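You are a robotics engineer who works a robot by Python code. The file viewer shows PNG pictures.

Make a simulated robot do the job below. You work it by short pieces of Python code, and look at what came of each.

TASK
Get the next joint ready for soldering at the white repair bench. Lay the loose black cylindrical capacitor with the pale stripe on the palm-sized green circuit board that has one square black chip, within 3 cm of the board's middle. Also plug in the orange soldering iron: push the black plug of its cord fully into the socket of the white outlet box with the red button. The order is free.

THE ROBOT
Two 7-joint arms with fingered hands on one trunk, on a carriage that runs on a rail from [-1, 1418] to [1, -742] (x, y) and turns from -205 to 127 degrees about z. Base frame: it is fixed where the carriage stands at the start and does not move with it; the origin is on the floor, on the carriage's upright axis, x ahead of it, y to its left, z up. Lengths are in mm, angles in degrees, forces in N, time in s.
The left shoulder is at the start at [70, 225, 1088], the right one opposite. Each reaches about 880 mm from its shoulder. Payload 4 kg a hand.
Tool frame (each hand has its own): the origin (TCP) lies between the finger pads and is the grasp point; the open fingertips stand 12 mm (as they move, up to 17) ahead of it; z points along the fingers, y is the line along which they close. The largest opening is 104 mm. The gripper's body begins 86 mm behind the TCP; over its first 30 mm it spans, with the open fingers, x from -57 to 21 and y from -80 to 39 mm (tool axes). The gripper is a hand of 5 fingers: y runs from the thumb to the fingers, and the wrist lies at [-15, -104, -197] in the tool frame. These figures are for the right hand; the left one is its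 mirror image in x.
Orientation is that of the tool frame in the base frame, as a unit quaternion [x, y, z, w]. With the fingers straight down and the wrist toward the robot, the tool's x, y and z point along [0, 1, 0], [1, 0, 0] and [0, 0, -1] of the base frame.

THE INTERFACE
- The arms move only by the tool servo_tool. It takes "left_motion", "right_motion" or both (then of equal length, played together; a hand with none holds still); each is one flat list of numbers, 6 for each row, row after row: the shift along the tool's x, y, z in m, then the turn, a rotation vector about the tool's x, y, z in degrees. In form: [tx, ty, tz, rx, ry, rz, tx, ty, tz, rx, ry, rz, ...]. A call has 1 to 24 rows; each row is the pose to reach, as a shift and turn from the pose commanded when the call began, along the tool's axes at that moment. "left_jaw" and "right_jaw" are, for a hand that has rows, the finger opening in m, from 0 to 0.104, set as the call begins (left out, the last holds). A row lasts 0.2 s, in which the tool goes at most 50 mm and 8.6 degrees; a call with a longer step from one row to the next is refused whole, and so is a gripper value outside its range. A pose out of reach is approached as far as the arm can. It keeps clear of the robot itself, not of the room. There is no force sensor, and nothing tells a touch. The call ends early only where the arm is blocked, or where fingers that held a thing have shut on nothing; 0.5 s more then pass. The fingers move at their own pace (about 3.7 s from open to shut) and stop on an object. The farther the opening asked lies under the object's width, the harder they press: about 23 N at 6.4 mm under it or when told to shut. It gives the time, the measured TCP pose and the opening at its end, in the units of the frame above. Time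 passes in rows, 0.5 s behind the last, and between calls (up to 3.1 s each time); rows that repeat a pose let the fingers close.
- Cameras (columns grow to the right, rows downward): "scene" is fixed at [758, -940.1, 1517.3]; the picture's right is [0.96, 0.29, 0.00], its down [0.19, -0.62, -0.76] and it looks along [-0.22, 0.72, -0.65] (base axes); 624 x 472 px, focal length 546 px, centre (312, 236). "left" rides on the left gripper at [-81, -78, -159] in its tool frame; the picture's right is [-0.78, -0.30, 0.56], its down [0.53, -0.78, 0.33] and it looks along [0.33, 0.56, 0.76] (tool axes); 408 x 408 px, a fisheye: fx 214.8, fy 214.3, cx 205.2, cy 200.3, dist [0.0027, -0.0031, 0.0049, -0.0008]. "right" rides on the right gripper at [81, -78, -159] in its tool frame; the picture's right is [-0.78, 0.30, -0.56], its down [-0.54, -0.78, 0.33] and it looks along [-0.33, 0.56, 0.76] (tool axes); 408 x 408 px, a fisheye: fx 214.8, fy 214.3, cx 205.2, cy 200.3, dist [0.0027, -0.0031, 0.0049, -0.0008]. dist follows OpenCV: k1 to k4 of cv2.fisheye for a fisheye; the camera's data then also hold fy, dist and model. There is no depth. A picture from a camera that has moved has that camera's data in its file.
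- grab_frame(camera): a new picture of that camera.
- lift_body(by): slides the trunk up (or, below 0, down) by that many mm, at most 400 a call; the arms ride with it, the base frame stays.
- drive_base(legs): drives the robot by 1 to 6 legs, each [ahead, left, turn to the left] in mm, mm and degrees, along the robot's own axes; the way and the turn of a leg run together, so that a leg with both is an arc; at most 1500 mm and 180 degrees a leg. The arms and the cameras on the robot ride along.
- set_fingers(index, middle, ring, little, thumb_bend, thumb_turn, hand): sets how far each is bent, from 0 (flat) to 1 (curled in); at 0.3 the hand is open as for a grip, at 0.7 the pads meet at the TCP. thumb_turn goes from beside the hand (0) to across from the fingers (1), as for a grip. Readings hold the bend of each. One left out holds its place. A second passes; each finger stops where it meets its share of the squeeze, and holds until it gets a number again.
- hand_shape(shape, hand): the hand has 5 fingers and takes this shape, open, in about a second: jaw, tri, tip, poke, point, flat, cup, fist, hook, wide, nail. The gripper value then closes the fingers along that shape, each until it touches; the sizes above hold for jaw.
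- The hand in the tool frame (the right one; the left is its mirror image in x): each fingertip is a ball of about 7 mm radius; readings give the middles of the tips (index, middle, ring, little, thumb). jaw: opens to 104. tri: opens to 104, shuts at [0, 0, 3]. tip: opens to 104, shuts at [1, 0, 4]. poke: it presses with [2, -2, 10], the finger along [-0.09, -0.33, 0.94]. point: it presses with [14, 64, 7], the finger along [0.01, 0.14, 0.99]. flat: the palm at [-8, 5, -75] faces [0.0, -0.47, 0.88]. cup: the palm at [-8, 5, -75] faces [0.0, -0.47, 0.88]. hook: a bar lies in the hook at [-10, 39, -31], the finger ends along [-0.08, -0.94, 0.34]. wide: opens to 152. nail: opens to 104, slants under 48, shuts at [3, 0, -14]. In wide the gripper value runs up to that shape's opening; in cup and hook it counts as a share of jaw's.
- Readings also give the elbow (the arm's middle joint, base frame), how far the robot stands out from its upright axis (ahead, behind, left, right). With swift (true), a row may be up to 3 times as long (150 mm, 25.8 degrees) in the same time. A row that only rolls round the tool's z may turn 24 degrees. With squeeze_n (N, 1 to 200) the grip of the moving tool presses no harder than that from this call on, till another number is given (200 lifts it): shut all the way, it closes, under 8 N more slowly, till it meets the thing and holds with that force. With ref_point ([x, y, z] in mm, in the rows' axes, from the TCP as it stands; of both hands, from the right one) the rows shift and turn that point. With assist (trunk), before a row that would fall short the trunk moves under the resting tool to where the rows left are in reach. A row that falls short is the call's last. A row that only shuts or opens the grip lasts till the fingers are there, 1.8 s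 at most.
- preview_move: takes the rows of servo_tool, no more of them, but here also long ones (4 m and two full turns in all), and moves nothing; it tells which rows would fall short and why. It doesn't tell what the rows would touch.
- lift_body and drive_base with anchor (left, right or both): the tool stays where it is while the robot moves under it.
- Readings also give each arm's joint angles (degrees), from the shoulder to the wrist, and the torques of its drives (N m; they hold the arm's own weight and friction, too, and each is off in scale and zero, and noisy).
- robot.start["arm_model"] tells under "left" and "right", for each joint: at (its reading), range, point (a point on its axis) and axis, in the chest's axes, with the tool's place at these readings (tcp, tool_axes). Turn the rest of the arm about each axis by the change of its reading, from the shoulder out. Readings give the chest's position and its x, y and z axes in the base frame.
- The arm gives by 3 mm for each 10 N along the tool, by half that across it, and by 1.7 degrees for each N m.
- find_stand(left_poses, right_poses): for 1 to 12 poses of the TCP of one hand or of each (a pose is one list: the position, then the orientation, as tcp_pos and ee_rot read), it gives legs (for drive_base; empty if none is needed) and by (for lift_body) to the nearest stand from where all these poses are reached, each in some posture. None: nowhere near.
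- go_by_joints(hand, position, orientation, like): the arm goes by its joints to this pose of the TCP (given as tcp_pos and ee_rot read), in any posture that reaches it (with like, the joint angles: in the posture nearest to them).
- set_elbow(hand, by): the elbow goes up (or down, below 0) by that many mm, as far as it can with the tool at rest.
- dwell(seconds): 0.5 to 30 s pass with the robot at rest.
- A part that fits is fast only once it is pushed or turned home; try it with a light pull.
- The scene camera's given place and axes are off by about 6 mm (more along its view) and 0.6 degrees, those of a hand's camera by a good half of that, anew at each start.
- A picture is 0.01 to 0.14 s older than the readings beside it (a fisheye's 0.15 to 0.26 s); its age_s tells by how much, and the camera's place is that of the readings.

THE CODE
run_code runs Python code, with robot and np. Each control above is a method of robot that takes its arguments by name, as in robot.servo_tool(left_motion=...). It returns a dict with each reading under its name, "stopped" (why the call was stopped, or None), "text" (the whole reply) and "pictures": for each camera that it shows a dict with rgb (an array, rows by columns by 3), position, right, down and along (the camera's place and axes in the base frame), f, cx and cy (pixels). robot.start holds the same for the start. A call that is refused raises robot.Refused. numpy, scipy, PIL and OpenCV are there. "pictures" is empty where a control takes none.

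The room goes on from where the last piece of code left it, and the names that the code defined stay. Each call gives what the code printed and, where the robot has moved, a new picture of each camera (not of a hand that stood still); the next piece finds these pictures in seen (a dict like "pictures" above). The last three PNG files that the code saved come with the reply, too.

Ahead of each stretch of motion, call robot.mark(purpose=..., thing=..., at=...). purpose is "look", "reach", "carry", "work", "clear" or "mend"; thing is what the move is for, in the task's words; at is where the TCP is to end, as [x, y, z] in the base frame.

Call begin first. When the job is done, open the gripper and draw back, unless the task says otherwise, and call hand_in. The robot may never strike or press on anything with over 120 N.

Request:
begin()

```text
The code runs in /workdir/runs/start0.
clock: 0.0
left_tcp_pos: [576.1, 15.6, 1114.1]
left_ee_rot: [0.707, 0.707, 0.0, 0.0]
left_gripper_width: 103.7
left_shape: jaw
left_bend: [0.3, 0.3, 0.3, 0.3, 0.3, 0.97]
left_fingertips: [[-6.0, 58.0, 2.3], [11.2, 59.3, 4.7], [27.8, 59.3, 0.0], [43.1, 57.0, -19.5], [-0.2, -59.2, 2.8]]
left_joint angles: [91.2, 10.1, -50.7, 89.0, 49.9, -115.1, 56.9]
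left_joint torques: [18.59, -0.01, 5.17, 0.95, -0.33, 0.36, 0.13]
left_elbow: [407.7, 270.3, 1107.5]
right_tcp_pos: [405.4, -354.1, 1161.6]
right_ee_rot: [0.707, 0.707, -0.001, 0.0]
right_gripper_width: 103.6
right_shape: jaw
right_bend: [0.3, 0.3, 0.3, 0.3, 0.3, 0.97]
right_fingertips: [[5.5, 57.8, 3.1], [-10.7, 59.0, 3.8], [-28.5, 58.9, -0.3], [-43.0, 56.8, -18.8], [0.4, -59.7, 1.9]]
right_joint angles: [13.7, 113.9, 24.6, 116.1, -70.5, 80.0, -145.8]
right_joint torques: [4.11, 12.07, 4.91, -6.27, -0.49, -0.65, 0.11]
right_elbow: [53.0, -531.2, 1233.9]
trunk travel left (down, up): [-583.0, 357.0]
robot x, y, heading: [-0.5, 0.0, -0.0]
stands out: [652.0, 228.0, 1638.0, 962.0]
chest position: [0.1, -0.3, 1087.2]
chest axes: [[1.0, 0.0, 0.0], [0.0, 1.0, 0.0], [0.0, 0.0, 1.0]]
at 0 s; pictures: scene, right, left
```

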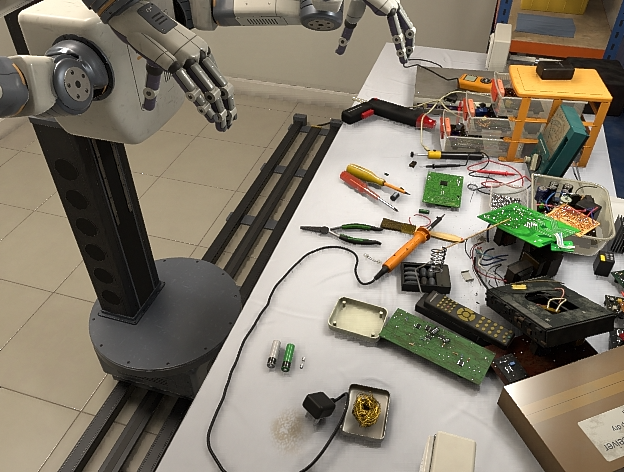

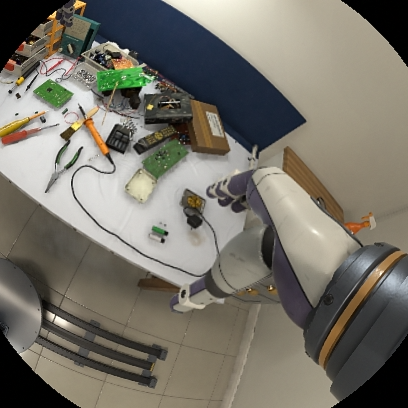

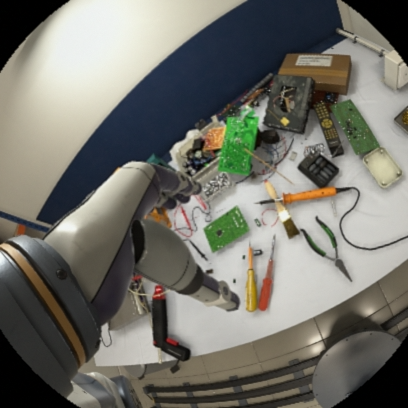

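```python
import numpy as np, cv2
from PIL import Image
S=robot.start
print(S.keys())
for k,p in S['pictures'].items():
    print(k,{a:(b if a!='rgb' else b.shape) for a,b in p.items()})
print(S['arm_model'])
def save(p,name,box=None,s=3):
    im=Image.fromarray(p['rgb'] if isinstance(p,dict) else p)
    if box: im=im.crop(box)
    im=im.resize((im.width*s,im.height*s),Image.LANCZOS)
    im.save(name)
P0=S['pictures']
save(P0['scene'],'a.png',s=3)
save(P0['left'],'b.png',s=3)
save(P0['right'],'c.png',s=3)
```

```text
dict_keys(['stopped', 'text', 'clock', 'left_tcp_pos', 'left_ee_rot', 'left_gripper_width', 'left_shape', 'left_bend', 'left_fingertips', 'left_joint angles', 'left_joint torques', 'left_elbow', 'right_tcp_pos', 'right_ee_rot', 'right_gripper_width', 'right_shape', 'right_bend', 'right_fingertips', 'right_joint angles', 'right_joint torques', 'right_elbow', 'trunk travel left (down, up)', 'robot x, y, heading', 'stands out', 'chest position', 'chest axes', 'pictures', 'arm_model'])
scene {'position': array([ 758. , -940.1, 1517.3]), 'right': array([0.9556, 0.2948, 0.    ]), 'down': array([ 0.1928, -0.6249, -0.7565]), 'along': array([-0.223 ,  0.7229, -0.654 ]), 'f': 546.1, 'cx': 312.0, 'cy': 236.0, 'age_s': 0.039, 'rgb': (472, 624, 3)}
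right {'position': array([ 326.7, -274.2, 1318.9]), 'right': array([ 0.2978, -0.7751,  0.5573]), 'down': array([-0.7754, -0.5369, -0.3323]), 'along': array([ 0.5568, -0.3331, -0.761 ]), 'f': 214.8, 'cx': 205.2, 'cy': 200.3, 'fy': 214.3, 'dist': array([ 0.0027, -0.0031,  0.0049, -0.0008]), 'model': 'fisheye', 'age_s': 0.239, 'rgb': (408, 408, 3)}
left {'position': array([ 498.4,  -66.2, 1272.5]), 'right': array([-0.2961, -0.7761, -0.5569]), 'down': array([-0.7763,  0.5352, -0.3331]), 'along': array([ 0.5566,  0.3337, -0.7609]), 'f': 214.8, 'cx': 205.2, 'cy': 200.3, 'fy': 214.3, 'dist': array([ 0.0027, -0.0031,  0.0049, -0.0008]), 'model': 'fisheye', 'age_s': 0.238, 'rgb': (408, 408, 3)}
{'left': {'at': [91.18, 10.08, -50.68, 88.96, 49.87, -115.09, 56.87], 'range': [[-66.0, 170.0], [-23.0, 147.0], [-147.0, 147.0], [2.0, 144.0], [-164.0, 164.0], [-115.0, 115.0], [-172.0, 172.0]], 'point': [[70.0, 155.0, 0.0], [70.0, 225.0, 0.0], [170.4, 242.9, 2.1], [407.1, 269.3, 19.6], [441.1, 195.4, 85.0], [471.6, 30.4, 223.5], [504.7, 30.4, 179.6]], 'axis': [[0.0, -1.0, 0.0], [-0.0206, 0.0, 0.9998], [-0.9843, -0.1751, -0.0203], [0.1269, -0.6238, -0.7712], [-0.1403, 0.7584, -0.6366], [-0.669, -0.5466, -0.5037], [-0.6016, 0.0, 0.7988]], 'slides': [False, False, False, False, False, False, False], 'tcp': [576.0, 15.4, 26.2], 'tool_axes': [[-0.0001, 1.0, -0.0001], [1.0, 0.0001, -0.0003], [-0.0003, -0.0001, -1.0]]}, 'right': {'at': [13.67, 113.89, 24.62, 116.12, -70.45, 80.03, -145.81], 'range': [[-66.0, 170.0], [-23.0, 147.0], [-147.0, 147.0], [2.0, 144.0], [-164.0, 164.0], [-115.0, 115.0], [-172.0, 172.0]], 'point': [[70.0, -155.0, 0.0], [70.0, -225.0, 0.0], [60.2, -318.3, 40.1], [53.3, -532.5, 145.5], [135.8, -490.7, 193.7], [300.0, -370.1, 270.3], [333.1, -370.1, 226.4]], 'axis': [[0.0,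 -1.0, 0.0], [-0.9717, 0.0, -0.2363], [-0.0957, -0.9144, 0.3934], [-0.6013, 0.3681, 0.7092], [0.7544, 0.5541, 0.352], [-0.4494, 0.8268, -0.3383], [0.6019, 0.0004, -0.7986]], 'slides': [False, False, False, False, False, False, False], 'tcp': [404.4, -355.1, 73.1], 'tool_axes': [[-0.0008, 1.0, -0.0001], [1.0, 0.0008, 0.0001], [0.0001, -0.0001, -1.0]]}}
at 0 s; pictures: a.png, b.png, c.png
```

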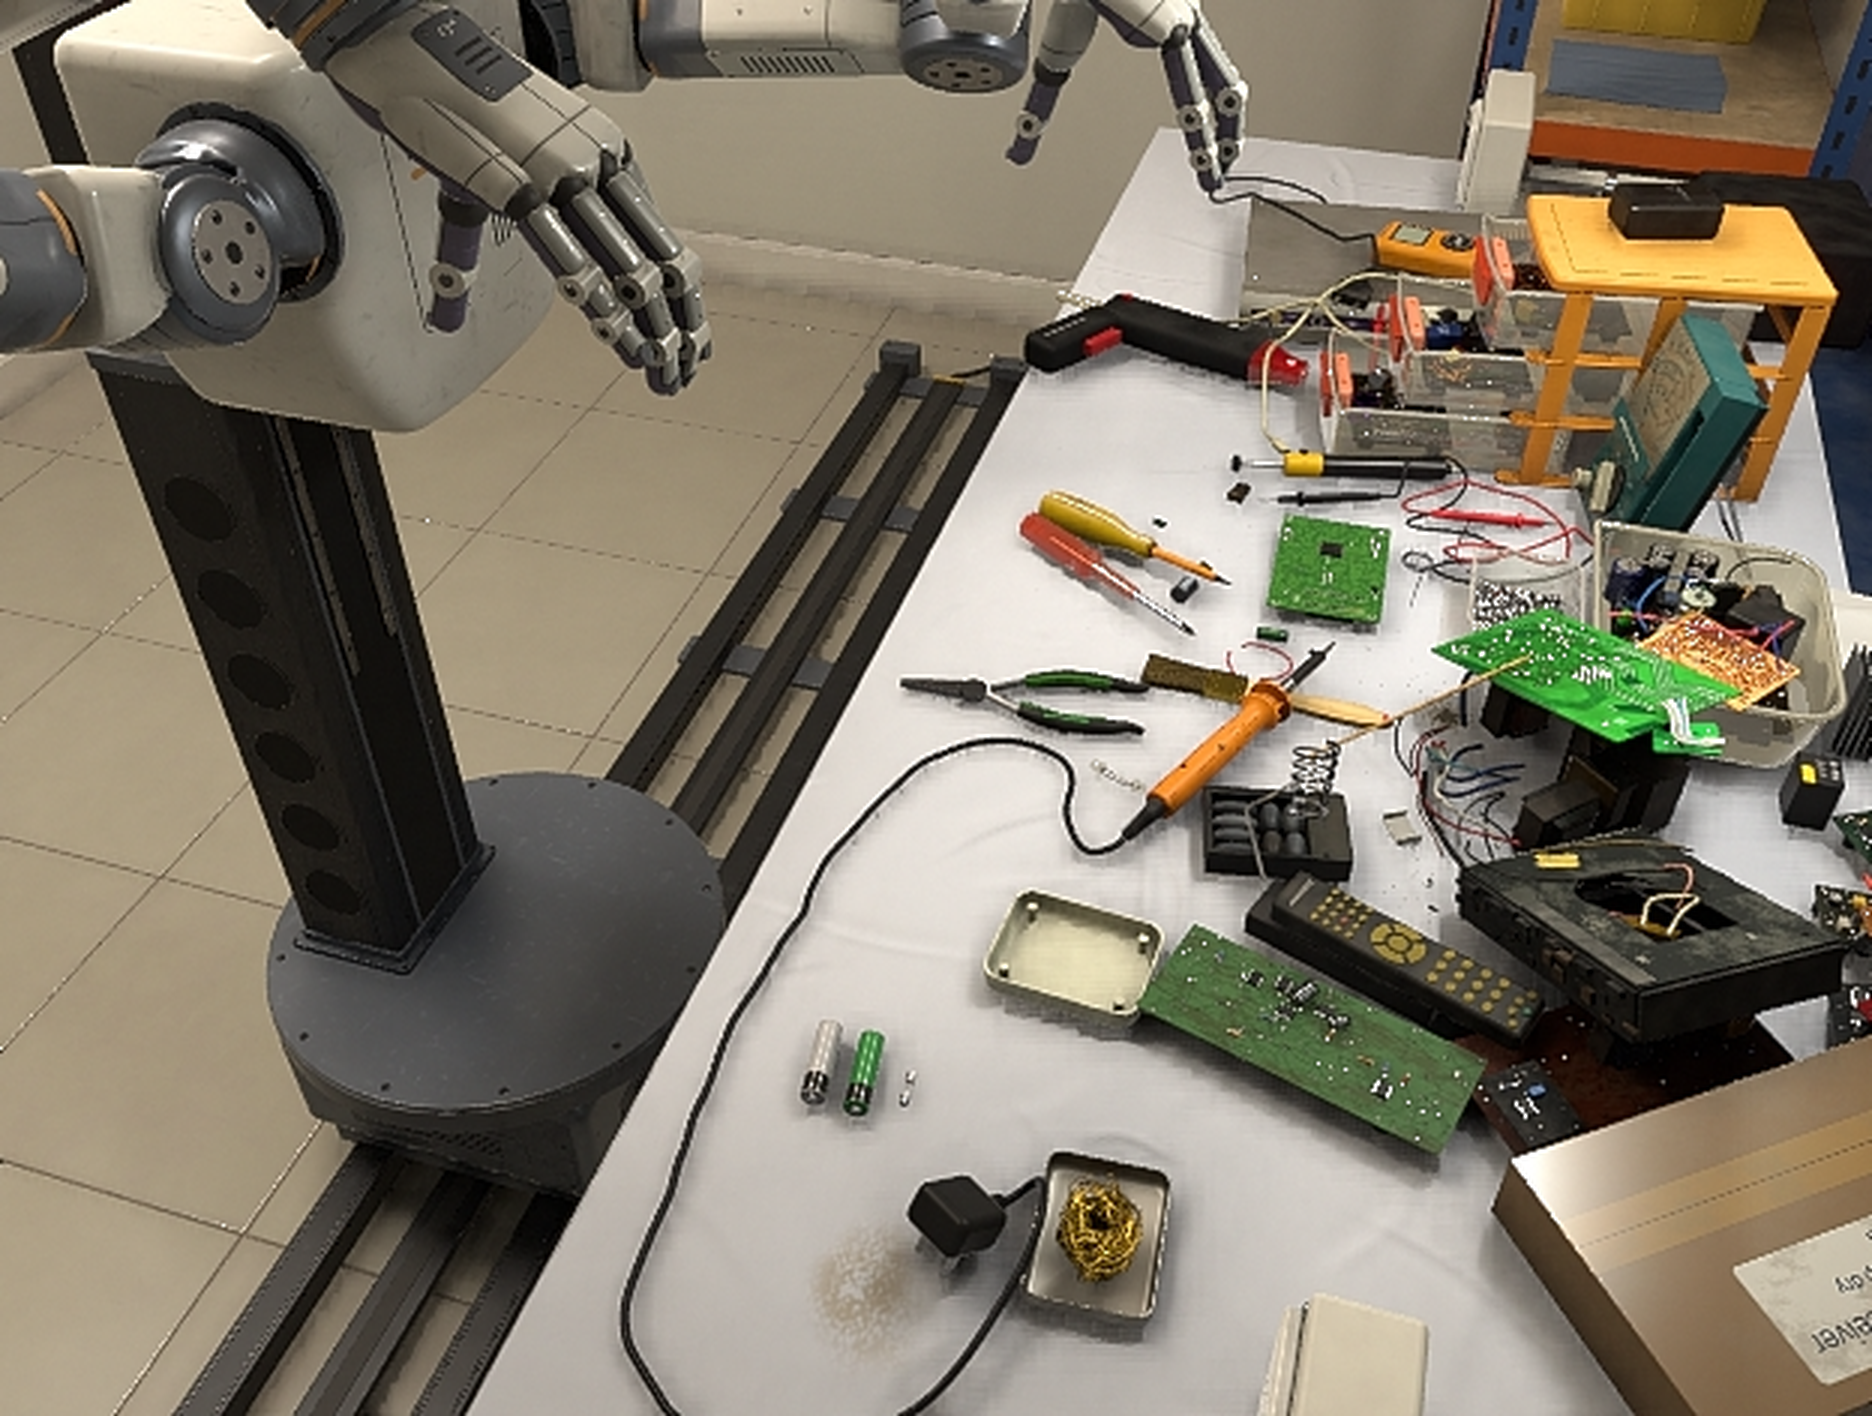

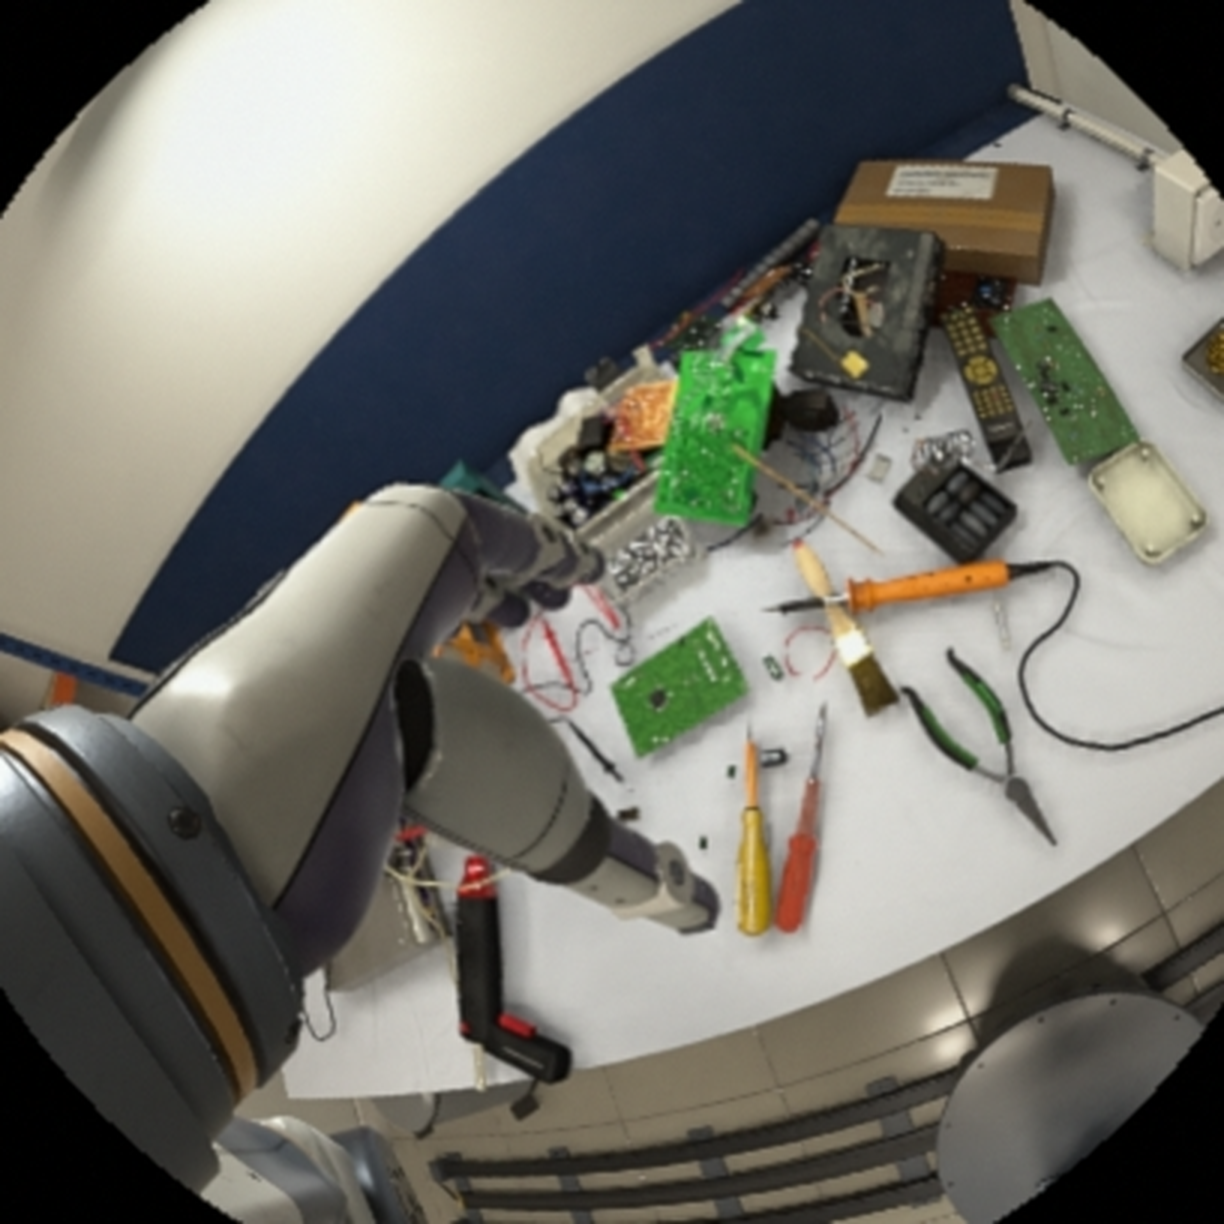

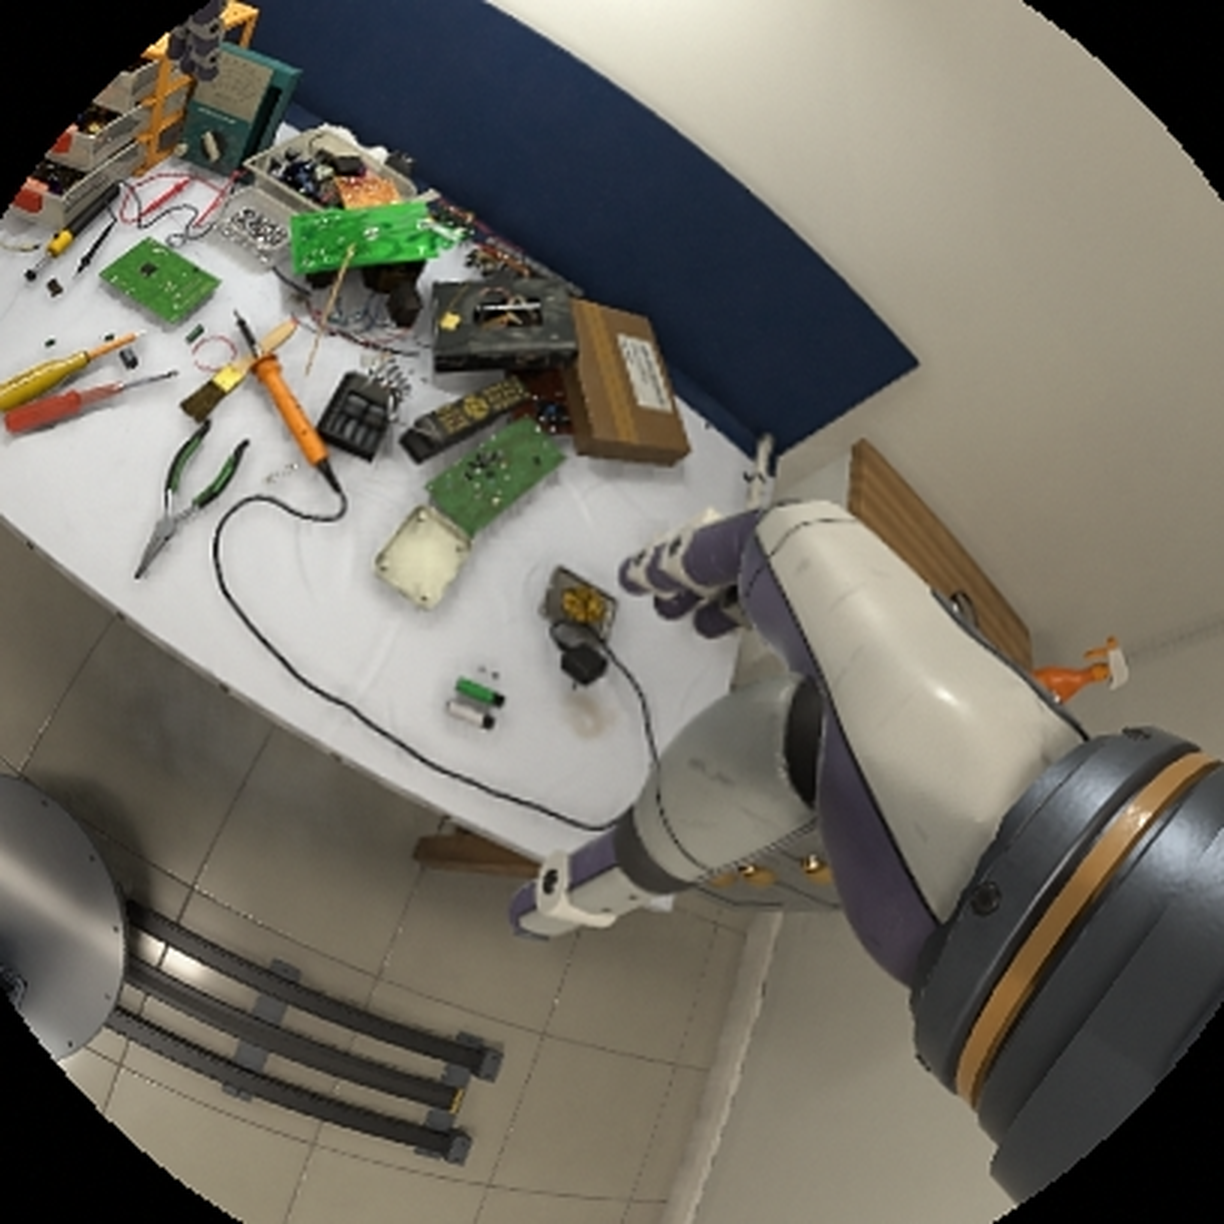

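```python
from scipy.spatial.transform import Rotation as Rot
def ray(p,u,v):
    if p.get('model')=='fisheye':
        x=(u-p['cx'])/p['f']; y=(v-p['cy'])/p['fy']
        td=np.hypot(x,y); th=td; k=p['dist']
        for _ in range(20):
            th=td/(1+k[0]*th**2+k[1]*th**4+k[2]*th**6+k[3]*th**8)
        s=np.sin(th)/max(td,1e-9)
        d=np.array([x*s,y*s,np.cos(th)])
    else:
        d=np.array([(u-p['cx'])/p['f'],(v-p['cy'])/p['f'],1.0])
    w=d[0]*np.array(p['right'])+d[1]*np.array(p['down'])+d[2]*np.array(p['along'])
    return np.array(p['position'],float),w/np.linalg.norm(w)
def proj(p,X):
    d=np.array(X,float)-np.array(p['position'])
    x,y,z=d@np.array(p['right']),d@np.array(p['down']),d@np.array(p['along'])
    if p.get('model')=='fisheye':
        r=np.hypot(x,y); th=np.arctan2(r,z);k=p['dist']
        td=th*(1+k[0]*th**2+k[1]*th**4+k[2]*th**6+k[3]*th**8)
        return np.stack([p['cx']+p['f']*td*x/r,p['cy']+p['fy']*td*y/r],-1)
    return np.stack([p['cx']+p['f']*x/z,p['cy']+p['f']*y/z],-1)
def tri(obs):
    A=np.zeros((3,3));b=np.zeros(3)
    rs=[ray(*o) for o in obs]
    for o,d in rs:
        M=np.eye(3)-np.outer(d,d);A+=M;b+=M@o
    X=np.linalg.solve(A,b)
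    return X.round(1),[round(float(np.linalg.norm(np.cross(X-o,d))),1) for o,d in rs]
def onz(p,u,v,z):
    o,d=ray(p,u,v);return (o+d*(z-o[2])/d[2]).round(1)
def zoom(p,c,half,name,s=None,pts=None,grid=True):
    # tick labels in pixel coords (continuous; pixel i spans i..i+1)
    s=s or max(1,int(900/(2*half)))
    x0,y0=int(round(c[0]-half)),int(round(c[1]-half))
    im=Image.fromarray(p['rgb']).crop((x0,y0,x0+2*half,y0+2*half)).resize((2*half*s,2*half*s),Image.BICUBIC)
    a=np.array(im)
    if grid:
        st=10 if half<=60 else 20
        for x in range((x0//st+1)*st,x0+2*half,st):
            cv2.line(a,((x-x0)*s,0),((x-x0)*s,12),(255,0,255),1);cv2.putText(a,str(x),((x-x0)*s-14,26),0,0.45,(255,0,255),1)
        for y in range((y0//st+1)*st,y0+2*half,st):
            cv2.line(a,(0,(y-y0)*s),(12,(y-y0)*s),(255,0,255),1);cv2.putText(a,str(y),(14,(y-y0)*s+4),0,0.45,(255,0,255),1)
    if pts is not None:
        for q in pts:
            cv2.circle(a,(int((q[0]-x0)*s),int((q[1]-y0)*s)),3,(255,0,0),-1)
    Image.fromarray(a).save(name)
    print(name,'origin',x0,y0,'scale',s)
sc,L,R=P0['scene'],P0['left'],P0['right']
print('cap',tri([(sc,1185/3,589/3),(L,772/3,757/3),(R,128/3,357/3)]))
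print('chip',tri([(sc,1330/3,549/3),(L,658/3,698/3),(R,149/3,269/3)]))
print('plier tip',tri([(sc,902/3,683/3),(L,1054/3,843/3),(R,138/3,577/3)]))
print('red sd tip',tri([(sc,1194/3,633/3),(L,824/3,706/3),(R,177/3,373/3)]))
print('plug',tri([(sc,957/3,1215/3),(R,583/3,662/3)]))
zoom(sc,(325,410),45,'a.png')
zoom(R,(195,215),30,'b.png')
zoom(sc,(410,190),50,'c.png')
```

```text
cap (array([642.3,  73.6, 766.5]), [3.3, 2.6, 5.2])
chip (array([741.7, 146.5, 774.4]), [3.9, 2.2, 5.7])
plier tip (array([471.2, -95.4, 766.8]), [2.5, 3.0, 4.4])
red sd tip (array([658.1,  15.2, 771. ]), [4.4, 1.6, 5.5])
plug (array([ 632.6, -499.3,  782.6]), [0.5, 0.5])
a.png origin 280 365 scale 10
b.png origin 165 185 scale 15
c.png origin 360 140 scale 9
at 0 s; pictures: a.png, b.png, c.png
```

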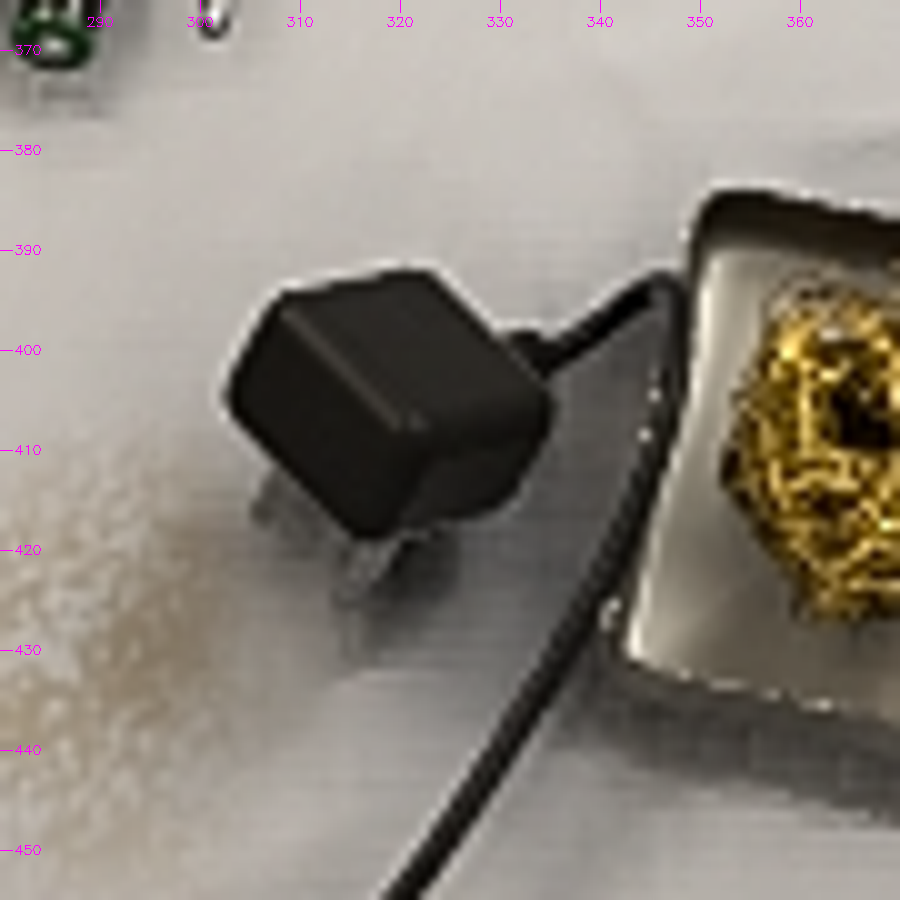

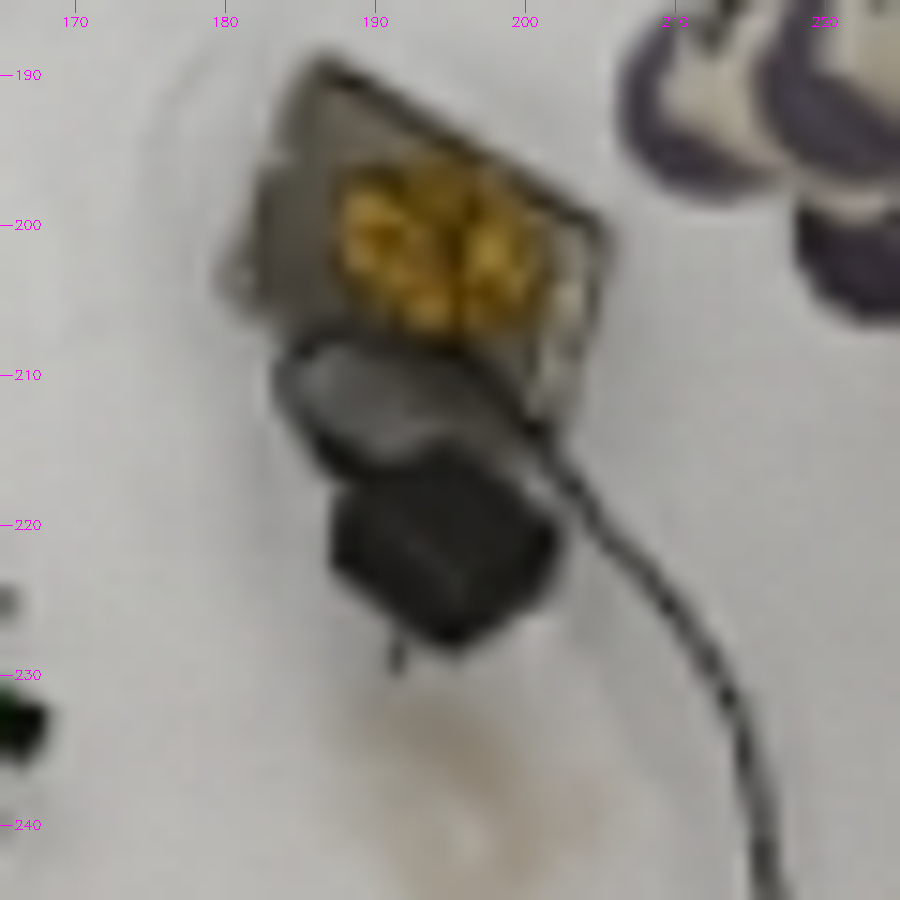

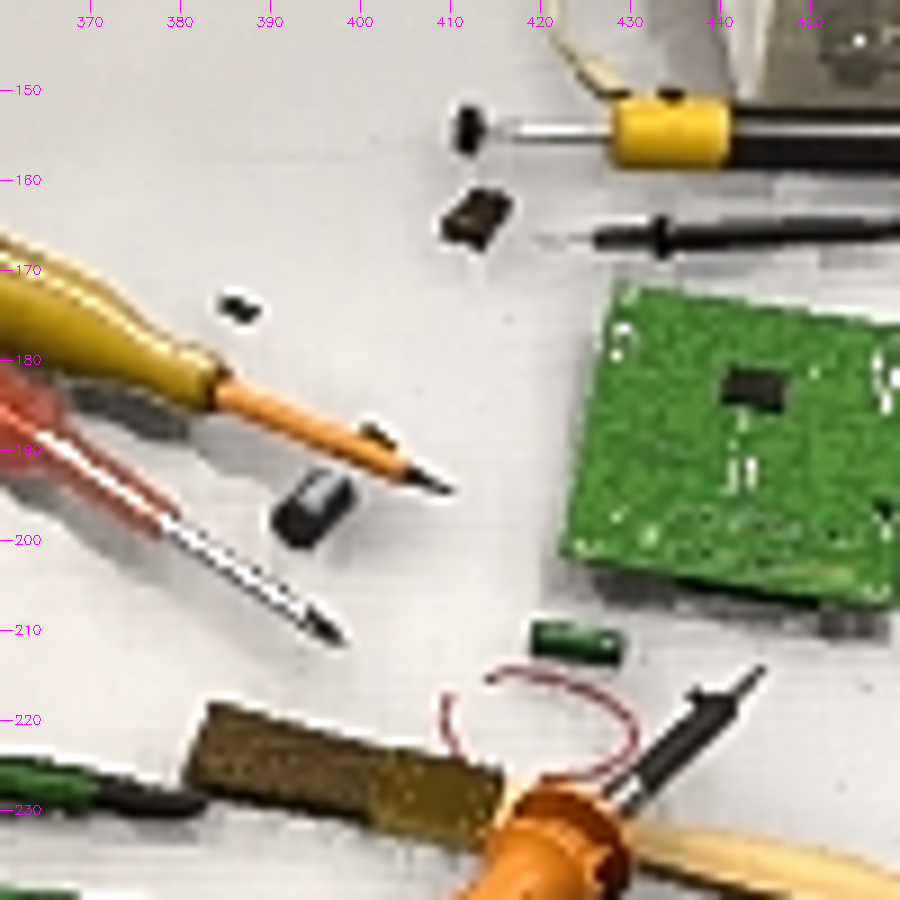

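```python
zoom(L,(378,70),40,'a.png')
zoom(sc,(450,440),40,'b.png')
zoom(L,(250,245),40,'c.png')
```

```text
a.png origin 338 30 scale 11
b.png origin 410 400 scale 11
c.png origin 210 205 scale 11
at 0 s; pictures: a.png, b.png, c.png
```

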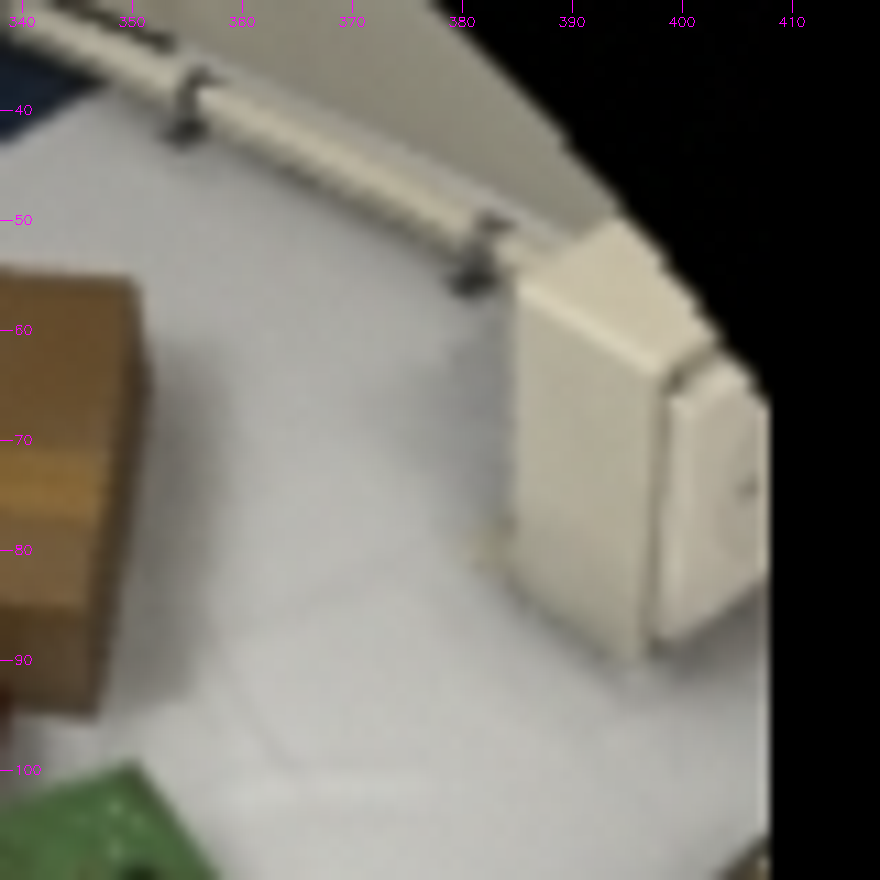

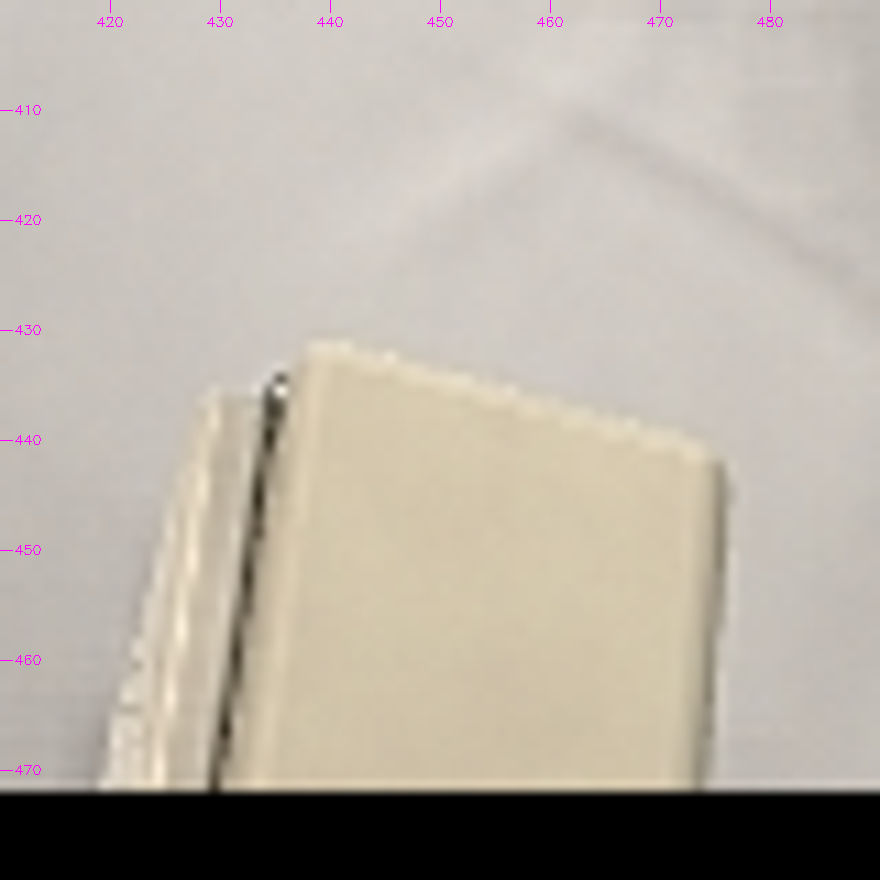

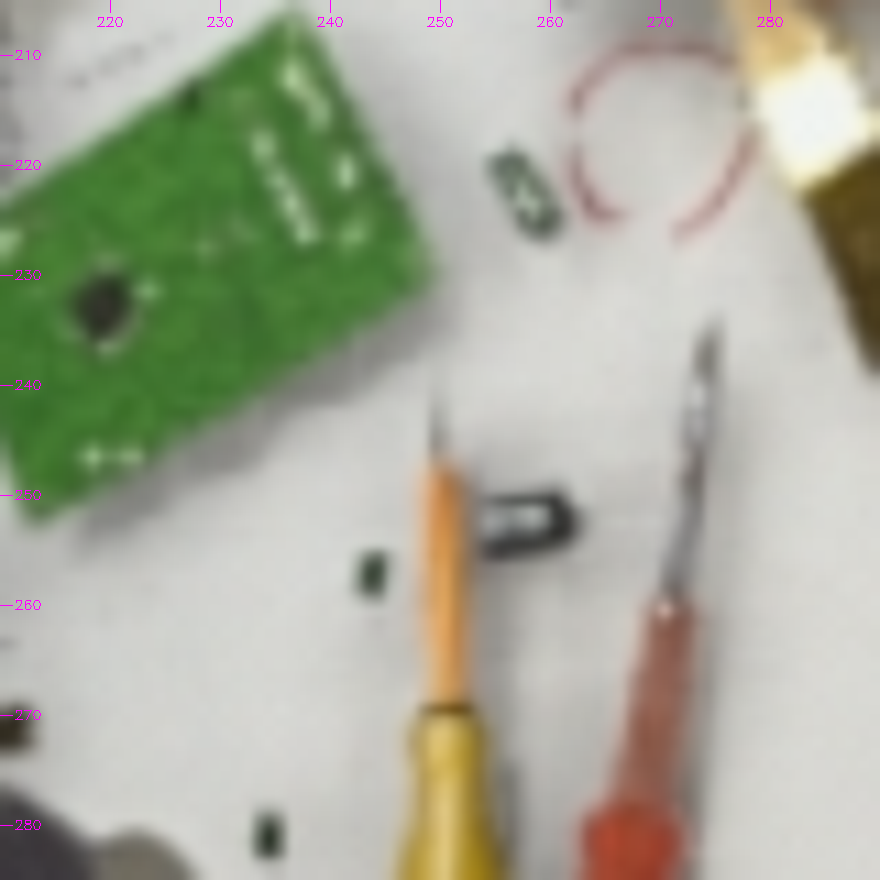

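```python
zoom(sc,(500,50),40,'a.png')
zoom(R,(235,180),40,'b.png')
zoom(R,(45,110),40,'c.png')
```

```text
a.png origin 460 10 scale 11
b.png origin 195 140 scale 11
c.png origin 5 70 scale 11
at 0 s; pictures: a.png, b.png, c.png
```

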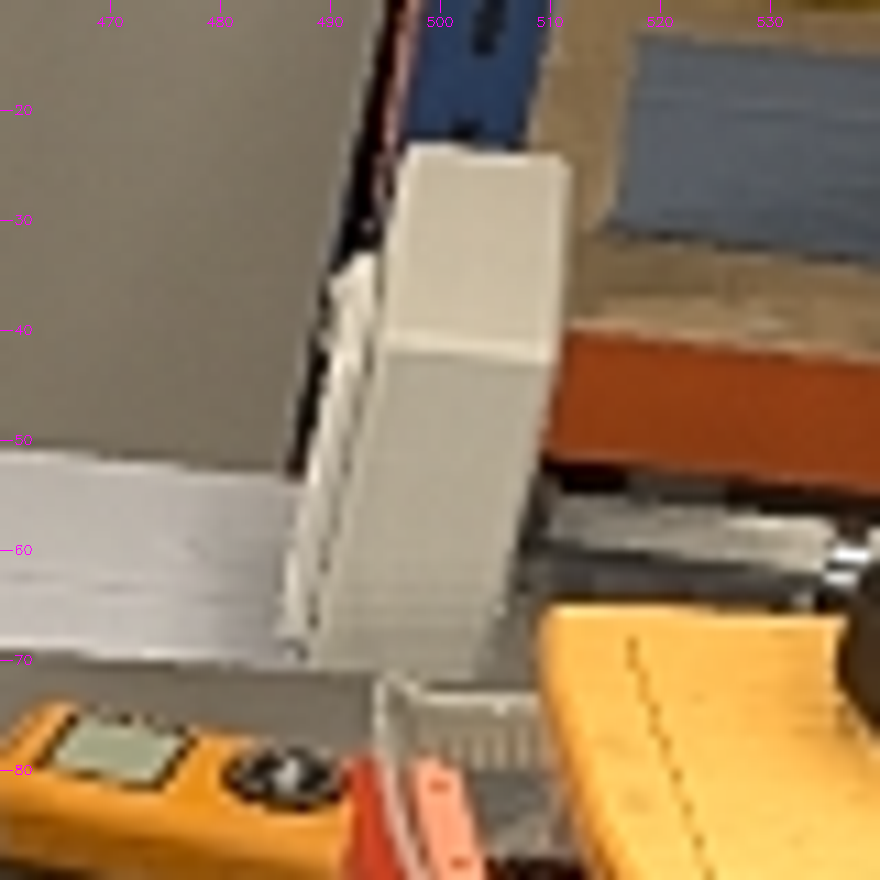

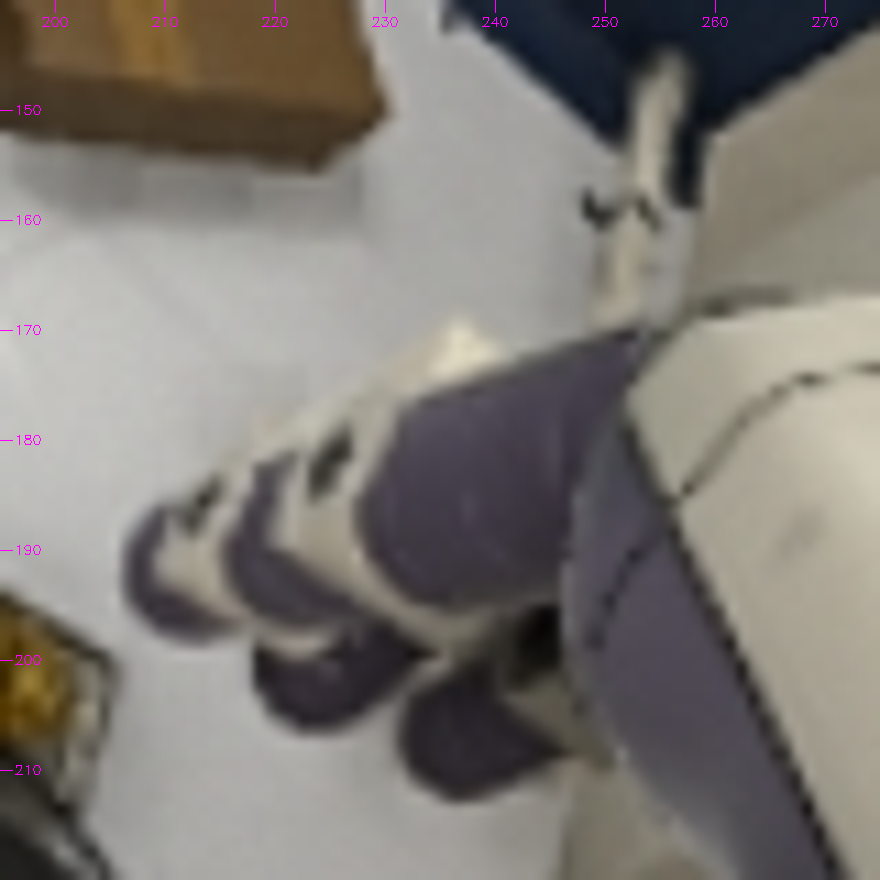

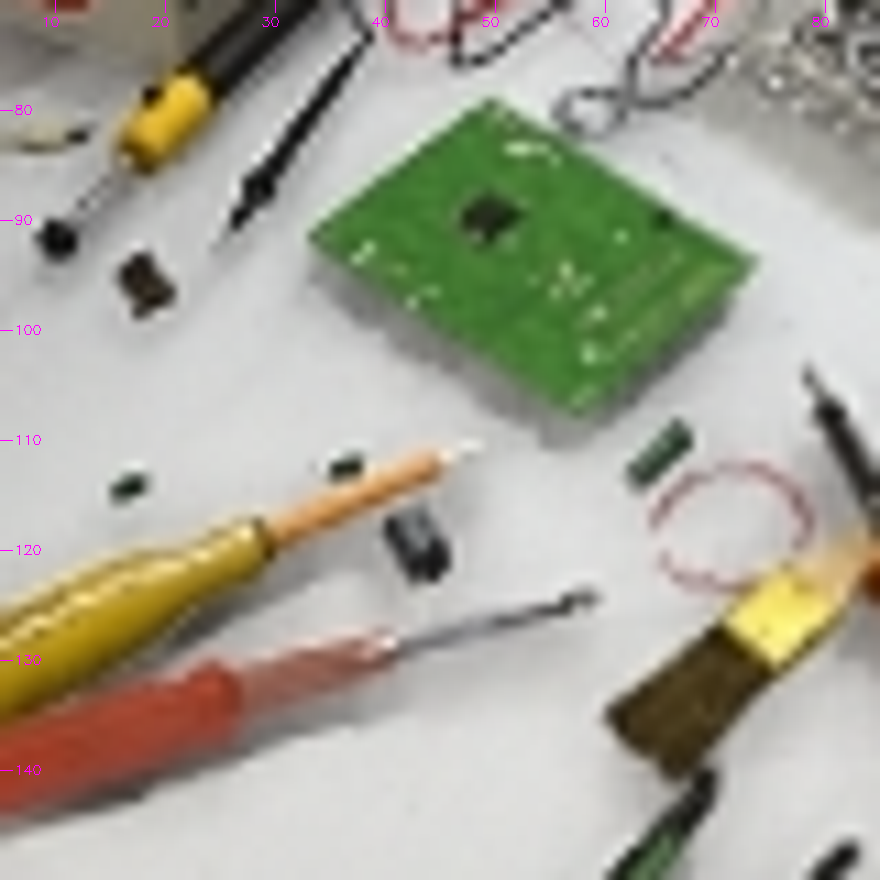

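```python
zoom(sc,(400,300),110,'a.png',s=5)
zoom(L,(335,180),75,'b.png',s=7)
zoom(R,(125,165),75,'c.png',s=7)
```

```text
a.png origin 290 190 scale 5
b.png origin 260 105 scale 7
c.png origin 50 90 scale 7
at 0 s; pictures: a.png, b.png, c.png
```

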